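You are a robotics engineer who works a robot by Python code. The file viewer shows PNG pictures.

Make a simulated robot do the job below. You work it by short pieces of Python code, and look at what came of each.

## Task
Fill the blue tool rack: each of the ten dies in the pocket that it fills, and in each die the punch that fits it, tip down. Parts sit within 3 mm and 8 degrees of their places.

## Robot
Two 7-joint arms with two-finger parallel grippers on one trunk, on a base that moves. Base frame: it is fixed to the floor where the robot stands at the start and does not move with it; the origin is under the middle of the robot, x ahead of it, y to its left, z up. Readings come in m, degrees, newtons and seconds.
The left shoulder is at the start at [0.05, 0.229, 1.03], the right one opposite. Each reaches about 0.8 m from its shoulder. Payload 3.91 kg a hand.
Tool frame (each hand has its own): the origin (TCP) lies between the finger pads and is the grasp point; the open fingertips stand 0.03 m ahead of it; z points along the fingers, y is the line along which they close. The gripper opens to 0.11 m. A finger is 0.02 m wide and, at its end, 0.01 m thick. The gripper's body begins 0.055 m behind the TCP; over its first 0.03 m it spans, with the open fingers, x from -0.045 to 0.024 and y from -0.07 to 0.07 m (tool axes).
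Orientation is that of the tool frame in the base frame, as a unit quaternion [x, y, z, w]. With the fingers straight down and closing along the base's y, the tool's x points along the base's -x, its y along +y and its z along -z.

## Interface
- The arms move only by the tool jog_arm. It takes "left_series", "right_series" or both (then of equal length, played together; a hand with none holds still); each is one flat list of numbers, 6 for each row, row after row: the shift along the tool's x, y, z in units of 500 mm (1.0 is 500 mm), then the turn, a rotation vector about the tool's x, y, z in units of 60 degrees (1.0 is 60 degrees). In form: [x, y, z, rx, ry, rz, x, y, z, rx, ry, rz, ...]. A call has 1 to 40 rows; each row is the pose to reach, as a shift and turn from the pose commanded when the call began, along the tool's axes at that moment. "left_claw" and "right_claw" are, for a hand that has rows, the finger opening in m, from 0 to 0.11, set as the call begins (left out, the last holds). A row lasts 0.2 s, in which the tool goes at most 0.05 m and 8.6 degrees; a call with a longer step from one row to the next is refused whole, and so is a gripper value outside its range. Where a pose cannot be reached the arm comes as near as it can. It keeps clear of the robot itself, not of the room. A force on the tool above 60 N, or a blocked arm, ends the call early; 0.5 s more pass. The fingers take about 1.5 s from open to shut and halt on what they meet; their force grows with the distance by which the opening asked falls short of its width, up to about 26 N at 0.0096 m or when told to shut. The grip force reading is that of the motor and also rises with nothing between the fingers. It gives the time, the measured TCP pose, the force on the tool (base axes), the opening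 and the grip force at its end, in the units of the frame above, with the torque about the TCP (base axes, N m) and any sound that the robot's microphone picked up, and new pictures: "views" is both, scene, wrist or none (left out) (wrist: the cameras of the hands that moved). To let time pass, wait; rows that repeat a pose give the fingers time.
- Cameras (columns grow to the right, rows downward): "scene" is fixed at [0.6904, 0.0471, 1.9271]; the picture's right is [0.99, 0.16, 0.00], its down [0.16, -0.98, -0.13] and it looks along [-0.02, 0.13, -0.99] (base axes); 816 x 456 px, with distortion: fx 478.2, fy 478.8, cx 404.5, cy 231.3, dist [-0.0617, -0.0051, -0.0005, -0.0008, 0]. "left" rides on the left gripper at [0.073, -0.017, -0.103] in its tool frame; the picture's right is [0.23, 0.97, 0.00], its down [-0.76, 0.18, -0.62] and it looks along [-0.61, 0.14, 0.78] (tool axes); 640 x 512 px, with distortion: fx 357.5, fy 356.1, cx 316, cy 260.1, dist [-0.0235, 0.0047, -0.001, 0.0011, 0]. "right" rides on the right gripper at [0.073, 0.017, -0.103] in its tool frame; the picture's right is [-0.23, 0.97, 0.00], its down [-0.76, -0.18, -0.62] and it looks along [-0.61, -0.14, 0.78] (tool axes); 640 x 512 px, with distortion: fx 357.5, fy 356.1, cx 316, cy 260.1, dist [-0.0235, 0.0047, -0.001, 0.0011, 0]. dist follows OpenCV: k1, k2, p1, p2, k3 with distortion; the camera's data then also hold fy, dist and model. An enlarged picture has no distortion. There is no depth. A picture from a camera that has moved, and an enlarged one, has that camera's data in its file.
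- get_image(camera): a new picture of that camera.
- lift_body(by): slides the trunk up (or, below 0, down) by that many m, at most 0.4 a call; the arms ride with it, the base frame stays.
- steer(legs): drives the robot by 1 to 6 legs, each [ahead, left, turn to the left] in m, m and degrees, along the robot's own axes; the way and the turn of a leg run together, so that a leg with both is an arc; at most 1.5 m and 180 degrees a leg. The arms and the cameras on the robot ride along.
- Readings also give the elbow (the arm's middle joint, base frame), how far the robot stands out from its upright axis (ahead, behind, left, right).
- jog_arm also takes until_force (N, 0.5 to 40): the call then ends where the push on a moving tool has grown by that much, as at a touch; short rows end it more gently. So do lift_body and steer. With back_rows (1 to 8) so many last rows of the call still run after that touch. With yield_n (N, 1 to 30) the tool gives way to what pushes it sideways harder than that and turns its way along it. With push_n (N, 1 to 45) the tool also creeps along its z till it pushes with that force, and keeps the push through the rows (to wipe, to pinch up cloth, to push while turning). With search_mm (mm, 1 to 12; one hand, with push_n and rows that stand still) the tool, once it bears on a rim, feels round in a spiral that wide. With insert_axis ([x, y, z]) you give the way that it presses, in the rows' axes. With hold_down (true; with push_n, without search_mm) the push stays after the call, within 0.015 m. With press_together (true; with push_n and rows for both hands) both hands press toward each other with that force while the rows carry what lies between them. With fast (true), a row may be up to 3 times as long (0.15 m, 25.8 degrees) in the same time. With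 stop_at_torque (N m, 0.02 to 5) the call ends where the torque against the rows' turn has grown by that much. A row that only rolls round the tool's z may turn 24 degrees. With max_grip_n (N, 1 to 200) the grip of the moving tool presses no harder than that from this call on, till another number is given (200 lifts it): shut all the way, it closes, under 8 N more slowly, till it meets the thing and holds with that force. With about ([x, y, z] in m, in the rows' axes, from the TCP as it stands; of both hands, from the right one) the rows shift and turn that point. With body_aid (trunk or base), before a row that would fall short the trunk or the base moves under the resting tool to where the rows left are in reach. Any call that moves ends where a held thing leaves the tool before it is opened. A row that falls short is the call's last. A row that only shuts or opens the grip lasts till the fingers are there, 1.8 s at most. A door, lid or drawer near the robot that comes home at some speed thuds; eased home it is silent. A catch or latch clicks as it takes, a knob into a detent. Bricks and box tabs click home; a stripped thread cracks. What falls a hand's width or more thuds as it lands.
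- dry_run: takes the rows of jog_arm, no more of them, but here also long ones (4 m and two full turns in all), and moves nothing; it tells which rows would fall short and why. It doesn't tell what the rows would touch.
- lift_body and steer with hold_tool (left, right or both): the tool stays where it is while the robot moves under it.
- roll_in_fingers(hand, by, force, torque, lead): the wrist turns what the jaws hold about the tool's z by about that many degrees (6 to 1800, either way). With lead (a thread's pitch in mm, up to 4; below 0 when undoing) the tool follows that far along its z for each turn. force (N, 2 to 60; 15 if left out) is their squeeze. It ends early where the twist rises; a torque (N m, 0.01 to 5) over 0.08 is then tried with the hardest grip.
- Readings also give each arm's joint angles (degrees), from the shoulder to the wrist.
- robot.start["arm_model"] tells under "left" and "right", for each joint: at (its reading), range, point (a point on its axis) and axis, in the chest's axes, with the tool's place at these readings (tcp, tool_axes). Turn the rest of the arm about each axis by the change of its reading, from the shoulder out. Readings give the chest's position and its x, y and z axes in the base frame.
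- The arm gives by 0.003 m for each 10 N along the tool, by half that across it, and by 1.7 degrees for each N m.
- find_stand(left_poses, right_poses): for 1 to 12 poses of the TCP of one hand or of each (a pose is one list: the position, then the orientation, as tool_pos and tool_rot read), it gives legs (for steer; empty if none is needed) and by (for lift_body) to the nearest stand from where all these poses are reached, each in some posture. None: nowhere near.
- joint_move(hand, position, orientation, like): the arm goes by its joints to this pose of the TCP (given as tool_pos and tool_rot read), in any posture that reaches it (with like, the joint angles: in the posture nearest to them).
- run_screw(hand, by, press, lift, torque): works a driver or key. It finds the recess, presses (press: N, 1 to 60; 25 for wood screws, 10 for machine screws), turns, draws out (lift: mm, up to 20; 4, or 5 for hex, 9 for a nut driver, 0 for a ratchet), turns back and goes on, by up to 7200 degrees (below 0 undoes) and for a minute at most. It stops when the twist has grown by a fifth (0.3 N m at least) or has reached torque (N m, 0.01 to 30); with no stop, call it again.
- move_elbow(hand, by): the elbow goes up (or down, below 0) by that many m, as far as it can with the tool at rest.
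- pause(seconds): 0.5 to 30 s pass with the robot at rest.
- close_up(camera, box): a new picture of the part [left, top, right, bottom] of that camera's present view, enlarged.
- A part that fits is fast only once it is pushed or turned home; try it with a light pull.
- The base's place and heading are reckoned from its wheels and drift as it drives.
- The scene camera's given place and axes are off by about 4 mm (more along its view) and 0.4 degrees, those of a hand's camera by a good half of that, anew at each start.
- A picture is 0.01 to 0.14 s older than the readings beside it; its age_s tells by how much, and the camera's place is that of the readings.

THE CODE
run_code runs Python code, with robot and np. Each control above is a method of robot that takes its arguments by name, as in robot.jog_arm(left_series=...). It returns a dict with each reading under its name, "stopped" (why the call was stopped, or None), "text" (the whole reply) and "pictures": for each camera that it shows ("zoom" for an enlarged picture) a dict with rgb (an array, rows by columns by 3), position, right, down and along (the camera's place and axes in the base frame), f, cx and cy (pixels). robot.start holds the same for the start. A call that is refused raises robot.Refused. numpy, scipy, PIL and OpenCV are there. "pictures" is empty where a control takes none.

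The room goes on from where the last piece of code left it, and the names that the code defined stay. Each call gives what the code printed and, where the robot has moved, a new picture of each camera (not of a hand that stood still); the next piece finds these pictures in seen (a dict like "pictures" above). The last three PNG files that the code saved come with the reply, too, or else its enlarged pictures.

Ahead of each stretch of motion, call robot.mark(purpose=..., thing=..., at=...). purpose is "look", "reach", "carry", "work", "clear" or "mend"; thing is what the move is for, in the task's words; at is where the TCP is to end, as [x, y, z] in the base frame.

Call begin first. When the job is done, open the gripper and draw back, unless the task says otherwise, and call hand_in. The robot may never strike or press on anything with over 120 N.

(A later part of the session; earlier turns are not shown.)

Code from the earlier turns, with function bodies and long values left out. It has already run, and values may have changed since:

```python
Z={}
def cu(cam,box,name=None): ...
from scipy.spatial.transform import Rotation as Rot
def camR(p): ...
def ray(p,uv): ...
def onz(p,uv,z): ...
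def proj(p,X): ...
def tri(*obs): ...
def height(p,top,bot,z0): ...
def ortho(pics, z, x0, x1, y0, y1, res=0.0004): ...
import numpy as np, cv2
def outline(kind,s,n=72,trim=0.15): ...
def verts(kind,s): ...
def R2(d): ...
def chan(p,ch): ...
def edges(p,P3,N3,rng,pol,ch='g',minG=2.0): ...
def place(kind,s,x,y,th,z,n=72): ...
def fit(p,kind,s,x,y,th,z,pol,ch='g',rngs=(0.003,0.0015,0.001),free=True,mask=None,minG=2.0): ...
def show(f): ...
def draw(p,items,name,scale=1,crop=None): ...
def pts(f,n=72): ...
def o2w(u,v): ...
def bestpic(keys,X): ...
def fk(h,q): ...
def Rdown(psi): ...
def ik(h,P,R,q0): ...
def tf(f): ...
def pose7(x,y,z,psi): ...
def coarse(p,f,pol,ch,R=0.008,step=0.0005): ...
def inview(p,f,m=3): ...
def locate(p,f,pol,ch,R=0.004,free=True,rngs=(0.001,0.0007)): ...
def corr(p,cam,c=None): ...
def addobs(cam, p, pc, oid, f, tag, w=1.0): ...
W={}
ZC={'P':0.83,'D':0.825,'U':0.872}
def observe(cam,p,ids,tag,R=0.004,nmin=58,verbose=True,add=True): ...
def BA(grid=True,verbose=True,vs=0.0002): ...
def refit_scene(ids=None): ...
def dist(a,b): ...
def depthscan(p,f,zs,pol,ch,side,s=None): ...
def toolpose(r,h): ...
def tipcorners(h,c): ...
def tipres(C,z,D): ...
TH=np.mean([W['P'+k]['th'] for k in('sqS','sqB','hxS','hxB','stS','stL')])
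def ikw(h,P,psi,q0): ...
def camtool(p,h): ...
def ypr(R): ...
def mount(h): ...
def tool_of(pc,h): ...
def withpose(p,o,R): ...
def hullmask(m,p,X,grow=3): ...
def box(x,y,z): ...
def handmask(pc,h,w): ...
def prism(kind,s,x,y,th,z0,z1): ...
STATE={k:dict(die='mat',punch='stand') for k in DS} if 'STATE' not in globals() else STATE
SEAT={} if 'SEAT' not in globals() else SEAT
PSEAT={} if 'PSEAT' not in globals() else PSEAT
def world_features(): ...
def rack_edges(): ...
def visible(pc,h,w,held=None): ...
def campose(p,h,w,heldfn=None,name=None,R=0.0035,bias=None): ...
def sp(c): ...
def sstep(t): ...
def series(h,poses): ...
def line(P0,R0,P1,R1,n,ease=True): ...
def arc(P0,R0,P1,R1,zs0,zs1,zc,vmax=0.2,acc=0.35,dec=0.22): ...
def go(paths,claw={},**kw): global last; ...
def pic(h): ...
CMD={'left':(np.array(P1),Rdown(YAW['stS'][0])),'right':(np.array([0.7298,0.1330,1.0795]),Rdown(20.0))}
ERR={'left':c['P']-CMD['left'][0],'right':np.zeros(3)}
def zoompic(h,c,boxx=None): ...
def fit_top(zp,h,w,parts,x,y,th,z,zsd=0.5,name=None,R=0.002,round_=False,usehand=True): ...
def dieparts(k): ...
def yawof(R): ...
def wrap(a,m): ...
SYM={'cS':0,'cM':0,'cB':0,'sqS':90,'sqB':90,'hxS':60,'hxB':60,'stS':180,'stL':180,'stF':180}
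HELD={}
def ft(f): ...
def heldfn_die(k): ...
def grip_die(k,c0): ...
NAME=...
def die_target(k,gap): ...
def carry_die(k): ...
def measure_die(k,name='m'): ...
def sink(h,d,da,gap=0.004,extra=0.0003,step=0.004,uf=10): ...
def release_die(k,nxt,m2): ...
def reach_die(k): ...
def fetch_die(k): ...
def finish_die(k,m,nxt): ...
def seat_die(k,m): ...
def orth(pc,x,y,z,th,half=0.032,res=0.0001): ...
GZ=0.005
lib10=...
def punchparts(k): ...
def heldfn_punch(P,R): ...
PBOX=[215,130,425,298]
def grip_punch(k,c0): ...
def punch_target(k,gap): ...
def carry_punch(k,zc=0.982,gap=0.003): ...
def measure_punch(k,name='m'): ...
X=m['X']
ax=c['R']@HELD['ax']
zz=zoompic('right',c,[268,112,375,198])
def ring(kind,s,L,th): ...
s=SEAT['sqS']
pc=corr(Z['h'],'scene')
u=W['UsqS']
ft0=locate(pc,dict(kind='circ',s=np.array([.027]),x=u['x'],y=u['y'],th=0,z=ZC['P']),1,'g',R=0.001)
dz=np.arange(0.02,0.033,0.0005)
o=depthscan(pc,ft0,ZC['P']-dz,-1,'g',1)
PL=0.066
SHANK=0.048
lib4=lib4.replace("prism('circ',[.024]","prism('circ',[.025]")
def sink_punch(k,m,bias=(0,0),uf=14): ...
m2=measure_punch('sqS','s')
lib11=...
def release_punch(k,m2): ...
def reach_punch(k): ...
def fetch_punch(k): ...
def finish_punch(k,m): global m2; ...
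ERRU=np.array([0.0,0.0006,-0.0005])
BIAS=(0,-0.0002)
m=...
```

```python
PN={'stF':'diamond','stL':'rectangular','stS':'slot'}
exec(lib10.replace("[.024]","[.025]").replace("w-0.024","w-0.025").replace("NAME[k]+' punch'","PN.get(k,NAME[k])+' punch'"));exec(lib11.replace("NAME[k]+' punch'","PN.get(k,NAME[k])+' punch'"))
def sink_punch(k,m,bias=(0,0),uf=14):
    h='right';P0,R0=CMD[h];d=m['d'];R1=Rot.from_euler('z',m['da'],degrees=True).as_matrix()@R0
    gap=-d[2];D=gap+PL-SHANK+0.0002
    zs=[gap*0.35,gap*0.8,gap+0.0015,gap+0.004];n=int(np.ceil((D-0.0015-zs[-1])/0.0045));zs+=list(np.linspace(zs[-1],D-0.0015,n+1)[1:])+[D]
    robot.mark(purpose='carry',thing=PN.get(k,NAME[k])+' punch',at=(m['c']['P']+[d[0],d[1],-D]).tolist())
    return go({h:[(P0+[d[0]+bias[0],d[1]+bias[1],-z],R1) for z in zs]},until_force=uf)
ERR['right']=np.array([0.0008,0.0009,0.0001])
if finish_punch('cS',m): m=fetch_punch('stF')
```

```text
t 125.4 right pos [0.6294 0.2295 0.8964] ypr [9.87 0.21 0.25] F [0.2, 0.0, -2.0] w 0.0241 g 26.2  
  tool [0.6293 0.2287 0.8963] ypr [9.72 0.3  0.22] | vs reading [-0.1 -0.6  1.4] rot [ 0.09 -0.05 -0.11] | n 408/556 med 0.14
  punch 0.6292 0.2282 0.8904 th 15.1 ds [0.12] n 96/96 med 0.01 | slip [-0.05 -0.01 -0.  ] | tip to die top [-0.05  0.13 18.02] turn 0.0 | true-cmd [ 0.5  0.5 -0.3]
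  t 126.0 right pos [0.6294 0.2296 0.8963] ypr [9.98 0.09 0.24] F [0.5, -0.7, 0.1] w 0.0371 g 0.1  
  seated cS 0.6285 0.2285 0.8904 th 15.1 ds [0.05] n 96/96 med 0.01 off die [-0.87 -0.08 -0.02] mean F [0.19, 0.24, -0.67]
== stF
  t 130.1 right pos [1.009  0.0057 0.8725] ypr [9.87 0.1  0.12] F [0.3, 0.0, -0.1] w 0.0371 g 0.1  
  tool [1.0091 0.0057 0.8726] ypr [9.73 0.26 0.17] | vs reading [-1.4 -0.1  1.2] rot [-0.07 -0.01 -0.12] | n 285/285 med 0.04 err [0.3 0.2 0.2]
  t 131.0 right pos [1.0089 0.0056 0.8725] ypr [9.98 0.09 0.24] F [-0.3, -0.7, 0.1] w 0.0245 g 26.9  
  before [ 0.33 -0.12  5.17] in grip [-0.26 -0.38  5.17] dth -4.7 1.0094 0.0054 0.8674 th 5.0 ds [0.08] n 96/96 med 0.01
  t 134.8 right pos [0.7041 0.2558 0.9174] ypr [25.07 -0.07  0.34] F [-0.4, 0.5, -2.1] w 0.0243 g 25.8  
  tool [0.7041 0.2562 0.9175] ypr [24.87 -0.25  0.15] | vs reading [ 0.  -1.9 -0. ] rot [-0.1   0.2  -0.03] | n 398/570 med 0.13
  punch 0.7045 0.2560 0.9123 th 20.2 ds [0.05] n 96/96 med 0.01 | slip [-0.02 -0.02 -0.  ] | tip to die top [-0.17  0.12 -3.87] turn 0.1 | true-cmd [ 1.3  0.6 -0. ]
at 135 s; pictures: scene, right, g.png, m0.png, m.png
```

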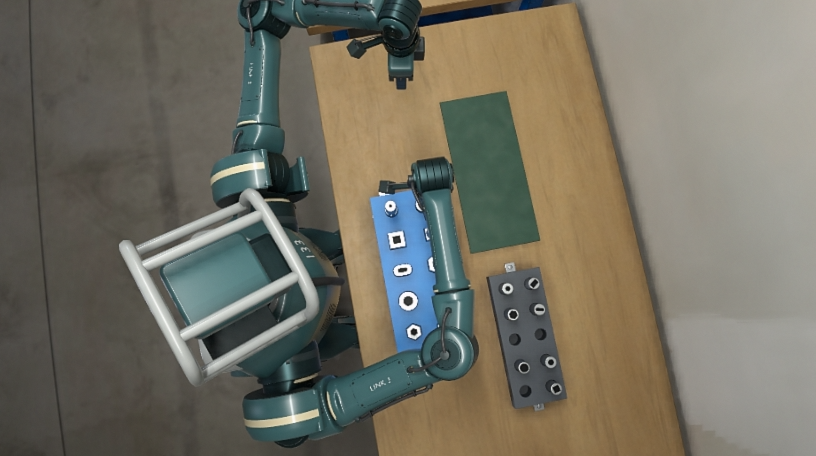

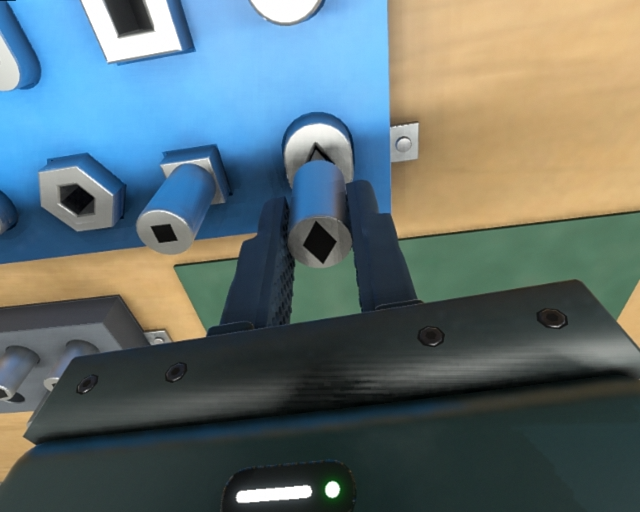

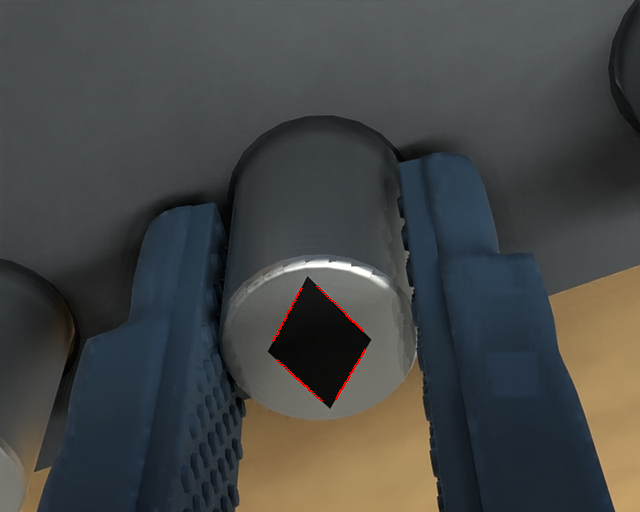

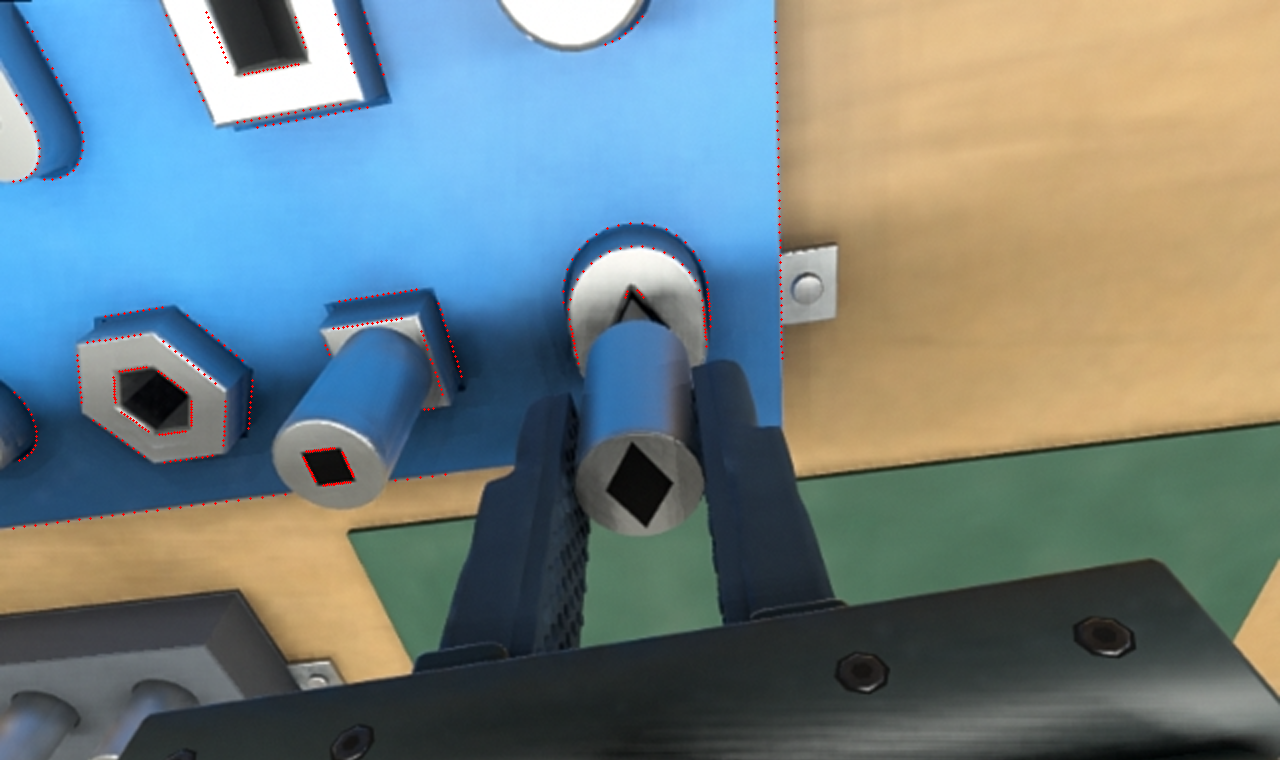

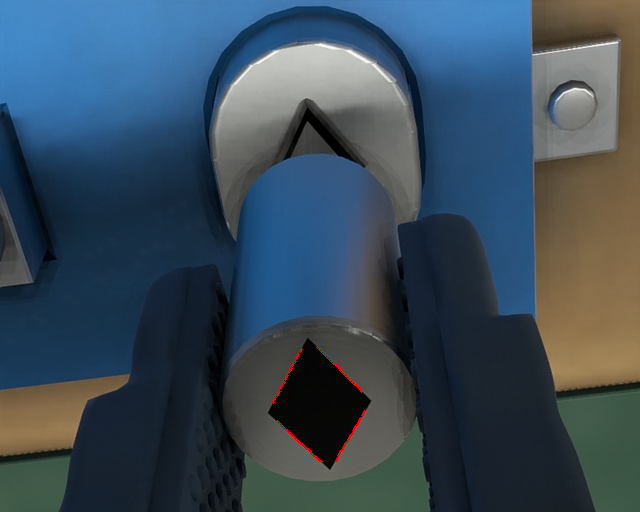

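```python
if finish_punch('stF',m):
    m=fetch_punch('sqB')
    if finish_punch('sqB',m): m=fetch_punch('stS')
```

```text
t 136.7 right pos [0.7036 0.2575 0.8961] ypr [24.96  0.06  0.25] F [1.2, 0.1, -1.9] w 0.0243 g 25.9  
  tool [0.7038 0.2561 0.8954] ypr [24.87 -0.17  0.11] | vs reading [-0.  -0.3 -0.1] rot [-0.08  0.26  0.  ] | n 334/494 med 0.13
  punch 0.7042 0.2559 0.8903 th 20.2 ds [0.05] n 96/96 med 0.01 | slip [-0.03 -0.02 -0.  ] | tip to die top [ 0.03  0.22 18.2 ] turn 0.1 | true-cmd [ 1.1  0.6 -0. ]
  t 137.3 right pos [0.7033 0.2576 0.8962] ypr [24.96  0.06  0.25] F [0.1, -0.1, 0.3] w 0.0376 g 0.1  
  seated stF 0.7044 0.2559 0.8903 th 20.0 ds [0.03] n 96/96 med 0.01 off die [ 0.62 -0.22 -0.2 ] mean F [0.44, -0.18, -0.78]
== sqB
  t 141.5 right pos [ 1.0487 -0.103   0.8723] ypr [10.1  0.   0. ] F [-0.3, 0.2, -0.6] w 0.0376 g 0.1  
  tool [ 1.0488 -0.1034  0.8719] ypr [10.08 -0.01  0.07] | vs reading [0.2 0.4 0.5] rot [ 0.01 -0.05 -0.04] | n 139/139 med 0.03 err [ 0.3  0.  -0.5]
  t 142.2 right pos [ 1.0487 -0.1029  0.8726] ypr [10.1  0.   0. ] F [0.2, -0.1, 0.4] w 0.0246 g 26.1  
  before [0.34 0.03 4.51] in grip [ 0.18 -0.3   4.51] dth 23.2 1.0487 -0.1037 0.8674 th 33.3 ds [0.03] n 91/91 med 0.01
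  t 146.3 right pos [0.6539 0.1628 0.9179] ypr [-3.21  0.01  0.23] F [0.0, 0.1, -2.0] w 0.0246 g 25.9  
  tool [0.6527 0.1631 0.9187] ypr [-3.11  0.08  0.36] | vs reading [-0.4 -0.3  0.3] rot [0.2  0.   0.04] | n 604/889 med 0.17
  punch 0.6526 0.1628 0.9142 th 20.0 ds [0.03] n 91/91 med 0.02 | slip [-0.07 -0.02 -0.  ] | tip to die top [ 0.01 -0.25 -5.78] turn 0.1 | true-cmd [0.6 0.7 1.9]
  t 148.2 right pos [0.6536 0.1634 0.8947] ypr [-2.98  0.12  0.11] F [0.9, -0.6, 5.7] w 0.0246 g 26.6  
  tool [0.6528 0.1626 0.895 ] ypr [-3.04  0.05  0.23] | vs reading [-0.1 -0.3  1. ] rot [0.02 0.06 0.02] | n 541/694 med 0.11
  punch 0.6527 0.1623 0.8905 th 20.1 ds [0.04] n 91/91 med 0.01 | slip [-0.08 -0.02 -0.  ] | tip to die top [-0.08  0.37 17.99] turn -0.0 | true-cmd [0.7 0.7 2.1]
  t 149.2 right pos [0.6536 0.1634 0.8948] ypr [-2.98  0.12  0.11] F [-0.7, -0.1, -0.8] w 0.0363 g 0.1  
  seated sqB 0.6526 0.1625 0.8905 th 20.2 ds [0.02] n 96/96 med 0.01 off die [-0.02 -0.48  0.01] mean F [-0.17, 0.15, -0.76]
== stS
  t 152.8 right pos [0.9897 0.0589 0.8721] ypr [9.64 0.1  0.12] F [-0.1, -0.5, 0.5] w 0.0363 g 0.0  
  tool [0.9897 0.0598 0.872 ] ypr [9.57 0.07 0.04] | vs reading [-0.5 -1.2 -0.6] rot [-0.03  0.01 -0.04] | n 240/240 med 0.03 err [ 0.9 -0.2 -0.4]
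  t 153.3 right pos [0.9897 0.059  0.8722] ypr [10.1   0.1   0.12] F [-0.4, 0.3, -0.2] w 0.0244 g 25.5  
  before [0.83 0.35 4.61] in grip [ 0.71 -0.27  4.61] dth -4.2 0.9891 0.0595 0.8674 th 5.4 ds [0.05] n 96/96 med 0.01
  t 156.7 right pos [0.677  0.0987 0.9161] ypr [24.35  0.02 -0.11] F [-0.1, 0.6, -1.8] w 0.0245 g 25.5  
  tool [0.6771 0.0982 0.9165] ypr [24.36  0.01 -0.13] | vs reading [-0.5  0.6  0.3] rot [-0.02 -0.05 -0.01] | n 758/1024 med 0.14
  punch 0.6766 0.0976 0.9119 th 20.2 ds [0.04] n 96/96 med 0.01 | slip [-0.04 -0.05 -0.  ] | tip to die top [ 0.55  0.01 -3.43] turn 0.1 | true-cmd [ 0.2  1.1 -0.5]
at 157 s; pictures: scene, right, g.png, m0.png, m.png
```

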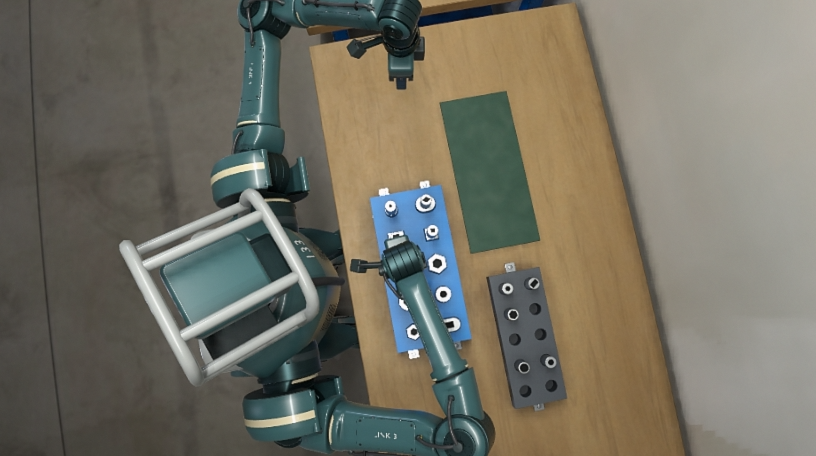

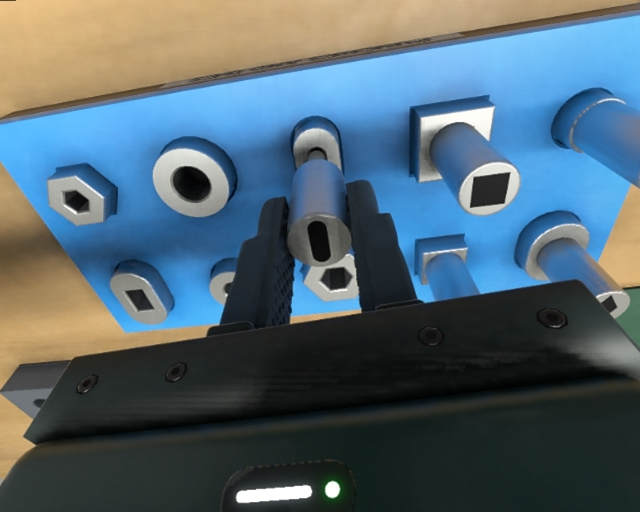

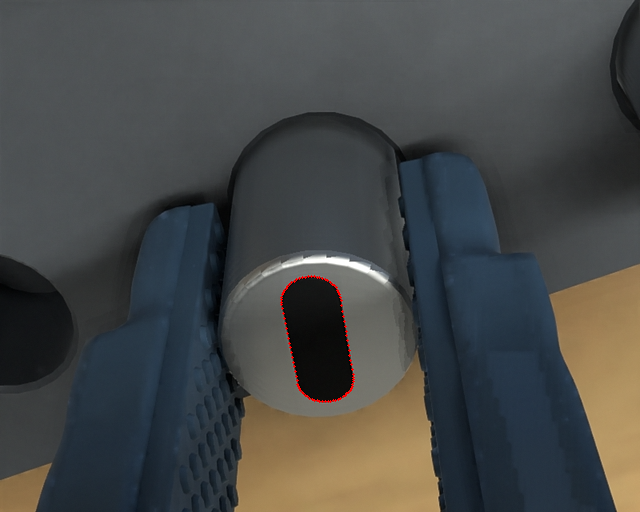

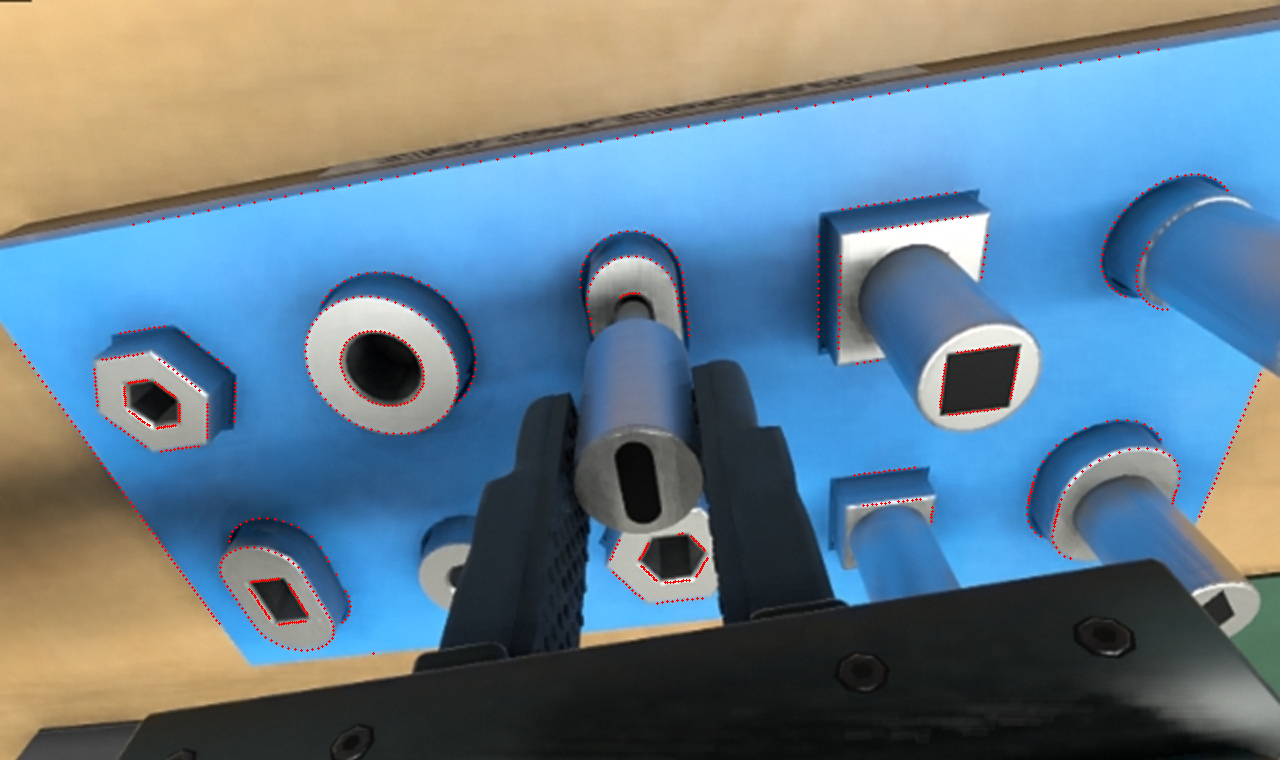

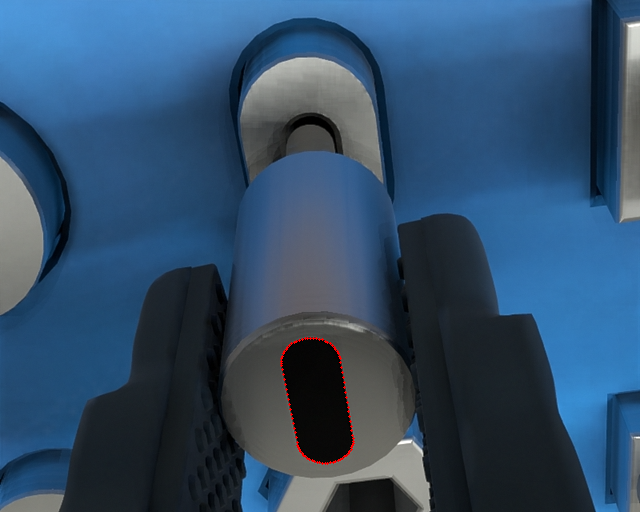

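```python
BIAS=(0,0);ERRU=np.array([0.0004,0.0006,-0.0005])
if finish_punch('stS',m):
    m=fetch_punch('hxB')
    if finish_punch('hxB',m): m=fetch_punch('cB')
```

```text
t 158.7 right pos [0.6778 0.0986 0.895 ] ypr [24.35  0.02 -0.11] F [0.1, -0.2, 0.5] w 0.0245 g 26.2  
  tool [0.678  0.0979 0.8954] ypr [24.36  0.02 -0.17] | vs reading [-0.2 -0.3  0.1] rot [-0.08  0.02  0.  ] | n 686/940 med 0.13
  punch 0.6776 0.0973 0.8908 th 20.2 ds [0.04] n 96/96 med 0.01 | slip [-0.04 -0.04 -0.  ] | tip to die top [-0.44  0.34 17.68] turn 0.1 | true-cmd [0.6 0.8 0. ]
  t 159.2 right pos [0.6778 0.0985 0.895 ] ypr [24.35  0.02 -0.11] F [0.8, 0.6, 0.5] w 0.0374 g 0.0  
  seated stS 0.6776 0.0972 0.8908 th 20.2 ds [0.04] n 96/96 med 0.01 off die [ 0.5  -0.25  0.33] mean F [0.2, 0.03, -0.1]
== hxB
  t 162.2 right pos [0.9338 0.0385 0.8727] ypr [9.87 0.1  0.12] F [0.1, -0.9, 0.2] w 0.0374 g 0.0  
  tool [0.9325 0.039  0.872 ] ypr [9.85 0.1  0.11] | vs reading [-0.9  0.6 -1.4] rot [-0.02  0.01  0.03] | n 180/180 med 0.04 err [-0.  -0.4 -0.4]
  t 163.0 right pos [0.9336 0.0387 0.8729] ypr [9.87 0.21 0.25] F [-0.4, 1.0, 0.1] w 0.0245 g 26.3  
  before [-0.07  0.39  4.63] in grip [-0.14 -0.24  4.63] dth 21.2 0.9327 0.0388 0.8674 th 31.0 ds [0.01] n 79/79 med 0.01
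  t 165.7 right pos [0.7521 0.1253 0.9158] ypr [-0.92  0.34 -0.12] F [0.4, 0.4, -1.9] w 0.0245 g 26.0  
  tool [0.7523 0.1255 0.9169] ypr [-1.12  0.25 -0.19] | vs reading [0.5 0.2 0.7] rot [-0.05  0.1  -0.18] | n 738/932 med 0.11
  punch 0.7525 0.1252 0.9122 th 20.1 ds [0.04] n 79/79 med 0.01 | slip [-0.03 -0.02 -0.  ] | tip to die top [-0.54  0.06 -3.78] turn 0.1 | true-cmd [ 1.   1.1 -0.1]
  t 167.5 right pos [0.7515 0.1265 0.8951] ypr [-0.92  0.34 -0.12] F [0.8, -1.1, 2.0] w 0.0245 g 25.7  
  tool [0.7518 0.1258 0.8958] ypr [-1.13  0.22 -0.21] | vs reading [ 1.2 -0.1 -0.1] rot [-0.1   0.11 -0.15] | n 695/845 med 0.09
  punch 0.7519 0.1255 0.8912 th 20.1 ds [0.03] n 79/79 med 0.01 | slip [-0.03 -0.02 -0.  ] | tip to die top [ 0.04 -0.22 17.3 ] turn 0.1 | true-cmd [1.  1.3 0.8]
  t 168.1 right pos [0.7522 0.1253 0.8946] ypr [-1.03  0.23  0.34] F [1.3, 0.1, 0.1] w 0.0366 g 0.0  
  seated hxB 0.7527 0.1256 0.8912 th 20.3 ds [0.17] n 96/96 med 0.02 off die [0.6  0.59 0.72] mean F [0.13, -0.47, 0.48]
== cB
  t 171.3 right pos [ 0.9719 -0.0695  0.872 ] ypr [ 9.64 -0.13  0.22] F [-0.1, -0.2, 0.4] w 0.0366 g 0.0  
  tool [ 0.9712 -0.0696  0.8724] ypr [ 9.65 -0.14  0.11] | vs reading [-1.1 -0.4 -0.1] rot [-0.01  0.05 -0.02] | n 60/60 med 0.02 err [-1.1 -0.  -0. ]
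  t 172.1 right pos [ 0.9722 -0.0697  0.8722] ypr [10.1  -0.13  0.22] F [-0.7, 0.3, 0.3] w 0.0246 g 25.7  
  before [-1.07 -0.15  4.96] in grip [-0.8  -0.32  4.96] dth -24.7 0.9721 -0.0698 0.8674 th -15.0 ds [0.07] n 79/79 med 0.01
  t 175.3 right pos [0.7002 0.0306 0.916 ] ypr [10.1  -0.13  0.22] F [0.4, -1.1, -1.6] w 0.0246 g 25.9  
  tool [0.6998 0.0314 0.9163] ypr [10.1  -0.2   0.18] | vs reading [ 0.2 -1.   1.1] rot [-0.11 -0.02 -0.1 ] | n 515/650 med 0.13
  punch 0.7007 0.0312 0.9113 th -14.6 ds [0.06] n 79/79 med 0.01 | slip [-0.05 -0.01 -0.  ] | tip to die top [ 0.31 -0.39 -2.86] turn 0.0 | true-cmd [ 0.7  1.1 -1. ]
at 175 s; pictures: scene, right, g.png, m0.png, m.png
```

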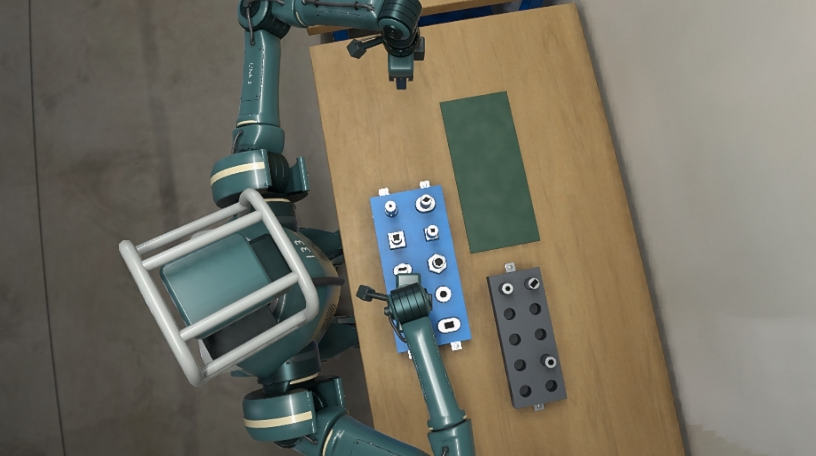

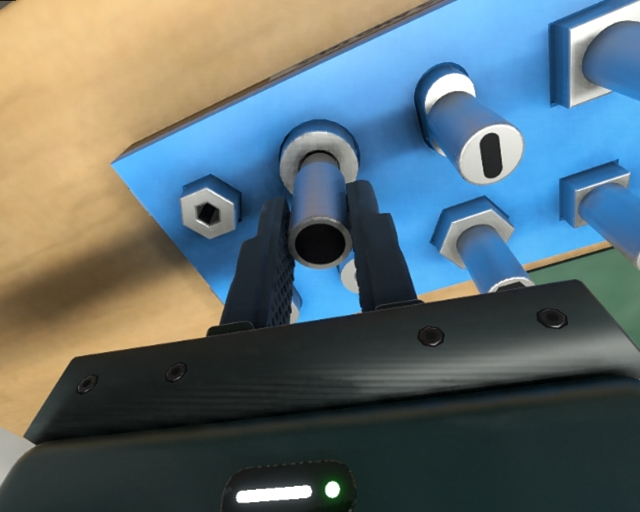

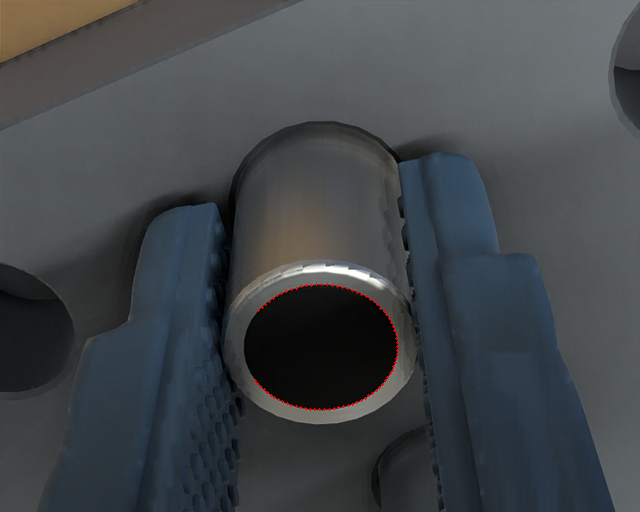

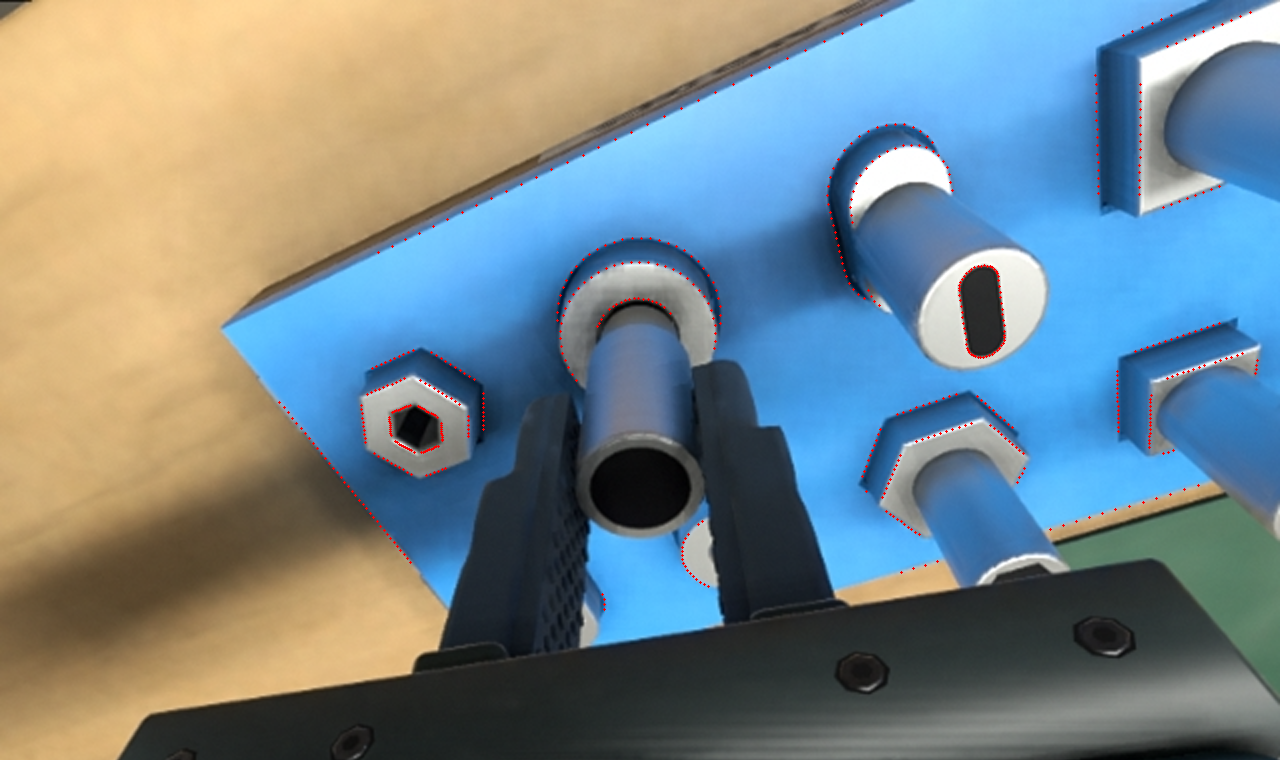

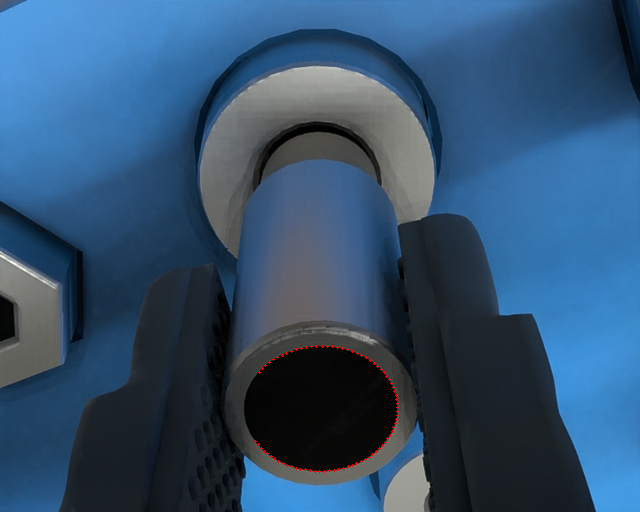

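```python
if finish_punch('cB',m):
    m=fetch_punch('cM')
    if m is not None and abs(HELD['off'][2]-0.005)<0.0009 and finish_punch('cM',m): m=fetch_punch('hxS')
```

```text
t 177.2 right pos [0.7007 0.0312 0.8966] ypr [10.1  -0.24  0.09] F [0.5, -0.6, -2.9] w 0.0246 g 26.0  
  tool [0.7005 0.0313 0.896 ] ypr [10.08 -0.2   0.19] | vs reading [ 1.5 -0.3  1.1] rot [-0.08  0.08 -0.07] | n 460/587 med 0.12
  punch 0.7014 0.0311 0.8911 th -14.6 ds [0.06] n 79/79 med 0.01 | slip [-0.05 -0.   -0.  ] | tip to die top [-0.43 -0.25 17.38] turn 0.0 | true-cmd [ 1.1  1.3 -0.2]
  t 177.8 right pos [0.7007 0.0313 0.8966] ypr [10.1  -0.25  0.21] F [0.1, 0.9, 0.3] w 0.0365 g 0.1  
  seated cB 0.7012 0.0314 0.8911 th -14.6 ds [0.06] n 96/96 med 0.01 off die [0.28 0.27 0.63] mean F [-0.11, -0.03, -0.89]
== cM
  t 181.2 right pos [ 1.0293 -0.0494  0.8726] ypr [10.1  -0.24  0.09] F [0.2, -0.6, 0.4] w 0.0365 g 0.0  
  tool [ 1.0292 -0.0495  0.8729] ypr [10.18 -0.13  0.19] | vs reading [-1.   0.4  0.7] rot [0.01 0.   0.01] | n 60/60 med 0.05 err [ 0.6 -0.6  0.5]
  t 181.9 right pos [ 1.0293 -0.0491  0.8727] ypr [ 9.64 -0.12  0.1 ] F [0.8, 0.2, -1.2] w 0.0246 g 26.1  
  before [0.49 0.64 5.48] in grip [-0.16 -0.37  5.48] dth 19.8 1.0294 -0.0498 0.8674 th 30.0 ds [0.1] n 96/96 med 0.01
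  t 185.2 right pos [0.7752 0.0593 0.9175] ypr [ 9.64 -0.12  0.1 ] F [-0.4, 0.5, -2.2] w 0.0246 g 26.6  
  tool [0.7769 0.059  0.9172] ypr [ 9.52 -0.57  0.06] | vs reading [1.  0.8 1. ] rot [-0.19  0.37 -0.04] | n 533/675 med 0.13
  punch 0.7771 0.0586 0.9117 th 29.3 ds [0.07] n 96/96 med 0.01 | slip [-0.04 -0.02 -0.  ] | tip to die top [-0.14  0.43 -3.24] turn 0.0 | true-cmd [ 1.6  0.4 -0.7]
  t 187.2 right pos [0.7757 0.0593 0.8967] ypr [9.64 0.11 0.01] F [1.8, -0.8, -1.4] w 0.0246 g 26.2  
  tool [0.7763 0.0596 0.8962] ypr [ 9.54 -0.28 -0.1 ] | vs reading [-0.8 -0.4 -0.1] rot [-0.23  0.49 -0.09] | n 507/638 med 0.15
  punch 0.7765 0.0593 0.8907 th 29.4 ds [0.09] n 96/96 med 0.01 | slip [-0.04 -0.02 -0.  ] | tip to die top [ 0.04 -0.05 17.75] turn 0.0 | true-cmd [ 1.2  0.7 -0.2]
  t 187.8 right pos [0.7753 0.0595 0.8968] ypr [9.64 0.23 0.02] F [0.6, -0.7, 0.0] w 0.0374 g 0.1  
  seated cM 0.7768 0.0593 0.8907 th 29.4 ds [0.04] n 96/96 med 0.01 off die [0.43 0.17 0.25] mean F [0.89, -0.46, -0.93]
== hxS
  t 190.1 right pos [0.9112 0.095  0.873 ] ypr [9.64 0.11 0.01] F [0.1, -0.1, -0.8] w 0.0374 g 0.0  
  tool [0.9123 0.0946 0.8735] ypr [9.61 0.1  0.1 ] | vs reading [ 0.2 -0.8  0.7] rot [-0.04 -0.04 -0.02] | n 60/60 med 0.03 err [-0.3  0.7  1.1]
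  t 190.9 right pos [0.9129 0.0951 0.8716] ypr [9.64 0.11 0.01] F [0.8, -0.8, 0.1] w 0.0245 g 25.5  
  before [-0.16 -0.8   6.09] in grip [-0.24 -0.5   6.09] dth -37.5 0.9126 0.0942 0.8674 th -27.9 ds [0.15] n 96/96 med 0.01
  t 193.8 right pos [ 0.7248 -0.0346  0.9174] ypr [-2.41  0.    0.11] F [0.2, 0.3, -1.2] w 0.0245 g 25.3  
  tool [ 0.7248 -0.0341  0.9191] ypr [-2.45 -0.29  0.13] | vs reading [ 0.1 -0.3  1.9] rot [-0.03  0.28 -0.08] | n 365/473 med 0.15
  punch 0.7250 -0.0346 0.9130 th -40.0 ds [0.13] n 96/96 med 0.01 | slip [ 0.   -0.02 -0.  ] | tip to die top [ 0.48  0.31 -4.58] turn 0.0 | true-cmd [0.7 0.4 0.7]
at 194 s; pictures: scene, right, g.png, m0.png, m.png
```

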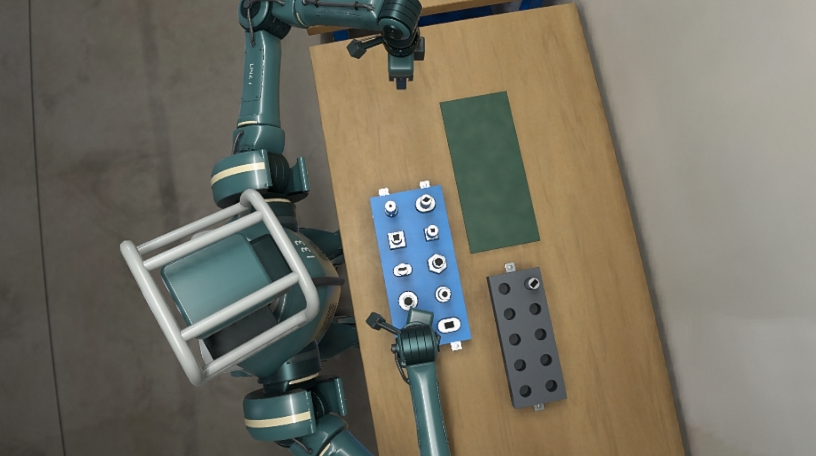

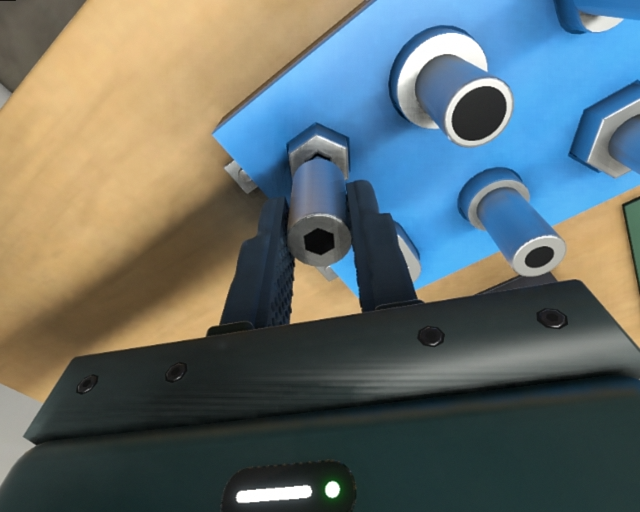

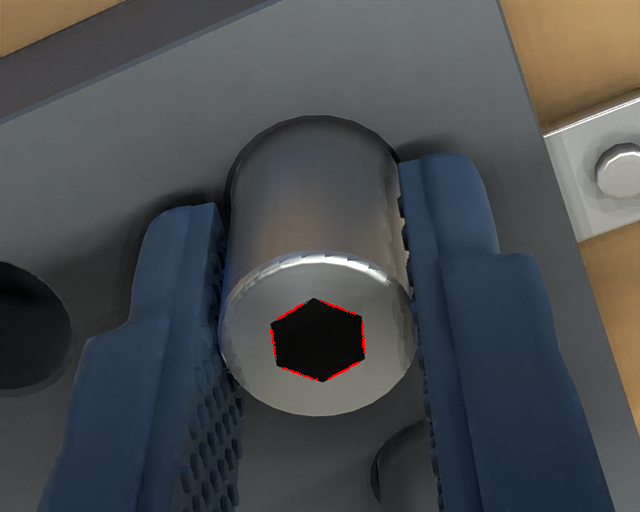

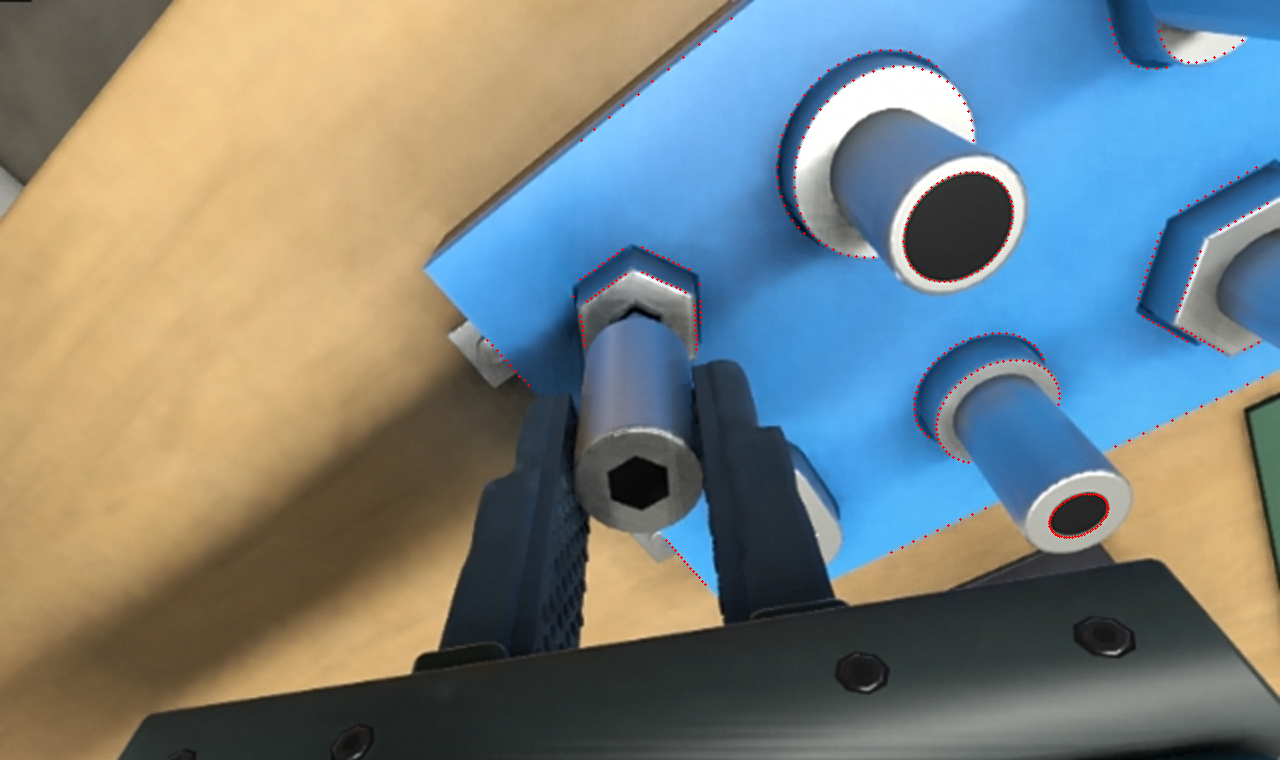

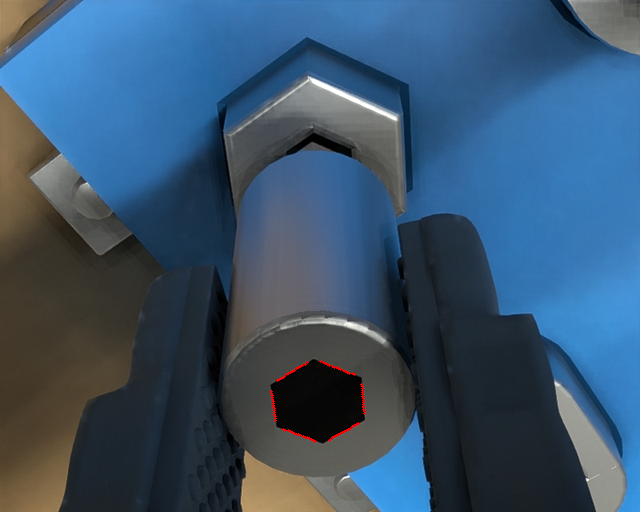

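```python
def fix_depth(dz):
    o=mount('right')[0];v=HELD['off']-o;HELD['off']=o+v*(v[2]+dz)/v[2];print('  off now',np.round(HELD['off']*1e3,2))
fix_depth(-0.0011);m=measure_punch('hxS')
if finish_punch('hxS',m):
    m=fetch_punch('stL')
```

```text
off now [ 0.52 -0.34  4.99]
  tool [ 0.7249 -0.034   0.9191] ypr [-2.44 -0.29  0.13] | vs reading [ 0.1 -0.2  1.8] rot [-0.03  0.27 -0.08] | n 362/472 med 0.15
  punch 0.7243 -0.0344 0.9141 th -40.0 ds [0.04] n 96/96 med 0.01 | slip [-0.   -0.02 -0.  ] | tip to die top [ 1.2   0.09 -5.62] turn 0.0 | true-cmd [0.7 0.5 0.6]
  t 195.6 right pos [ 0.7273 -0.0328  0.8962] ypr [-2.41  0.    0.11] F [0.5, 0.4, 1.9] w 0.0245 g 25.8  
  tool [ 0.7262 -0.0334  0.8956] ypr [-2.47 -0.22 -0.03] | vs reading [ 0.9 -0.3 -0.3] rot [-0.07  0.35  0.02] | n 310/365 med 0.10
  punch 0.7256 -0.0337 0.8906 th -39.9 ds [0.05] n 96/96 med 0.01 | slip [-0.   -0.02 -0.  ] | tip to die top [-0.21 -0.36 17.88] turn -0.0 | true-cmd [0.8 1.  0.9]
  t 196.2 right pos [ 0.7263 -0.033   0.8952] ypr [-2.41  0.    0.  ] F [0.4, -0.6, -0.8] w 0.0365 g 0.1  
  seated hxS 0.7263 -0.0340 0.8906 th -39.9 ds [0.15] n 96/96 med 0.01 off die [1.29 0.17 0.14] mean F [0.17, -0.09, 1.31]
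== stL
  t 199.4 right pos [0.9706 0.1142 0.8722] ypr [ 9.87 -0.02  0.23] F [-0.8, 0.4, 0.0] w 0.0365 g 0.0  
  tool [0.9696 0.1151 0.8724] ypr [9.77 0.08 0.27] | vs reading [-0.5  0.9  1. ] rot [ 0.05 -0.02  0.03] | n 60/60 med 0.04 err [ 0.7  0.6 -0. ]
  t 200.1 right pos [0.9707 0.1142 0.8723] ypr [9.87 0.09 0.24] F [0.6, -0.2, -0.3] w 0.0246 g 25.8  
  before [ 0.78 -0.49  4.99] in grip [ 0.51 -0.32  4.99] dth 47.3 0.9692 0.1147 0.8674 th 57.1 ds [0.07] n 81/81 med 0.01
  t 203.6 right pos [ 0.801  -0.0062  0.9173] ypr [-26.96  -0.08   0.14] F [-1.1, 0.5, -2.3] w 0.0246 g 25.7  
  tool [ 0.8026 -0.0057  0.9163] ypr [-26.96  -0.89   0.12] | vs reading [ 2.5 -0.7 -1.2] rot [-0.15  0.71  0.  ] | n 279/361 med 0.13
  punch 0.8018 -0.0057 0.9113 th 20.8 ds [0.02] n 82/82 med 0.02 | slip [ 0.02 -0.04  0.  ] | tip to die top [-0.65 -1.02 -2.87] turn -0.5 | true-cmd [ 2.6  1.8 -1. ]
at 204 s; pictures: scene, right, g.png, m0.png, m.png
```

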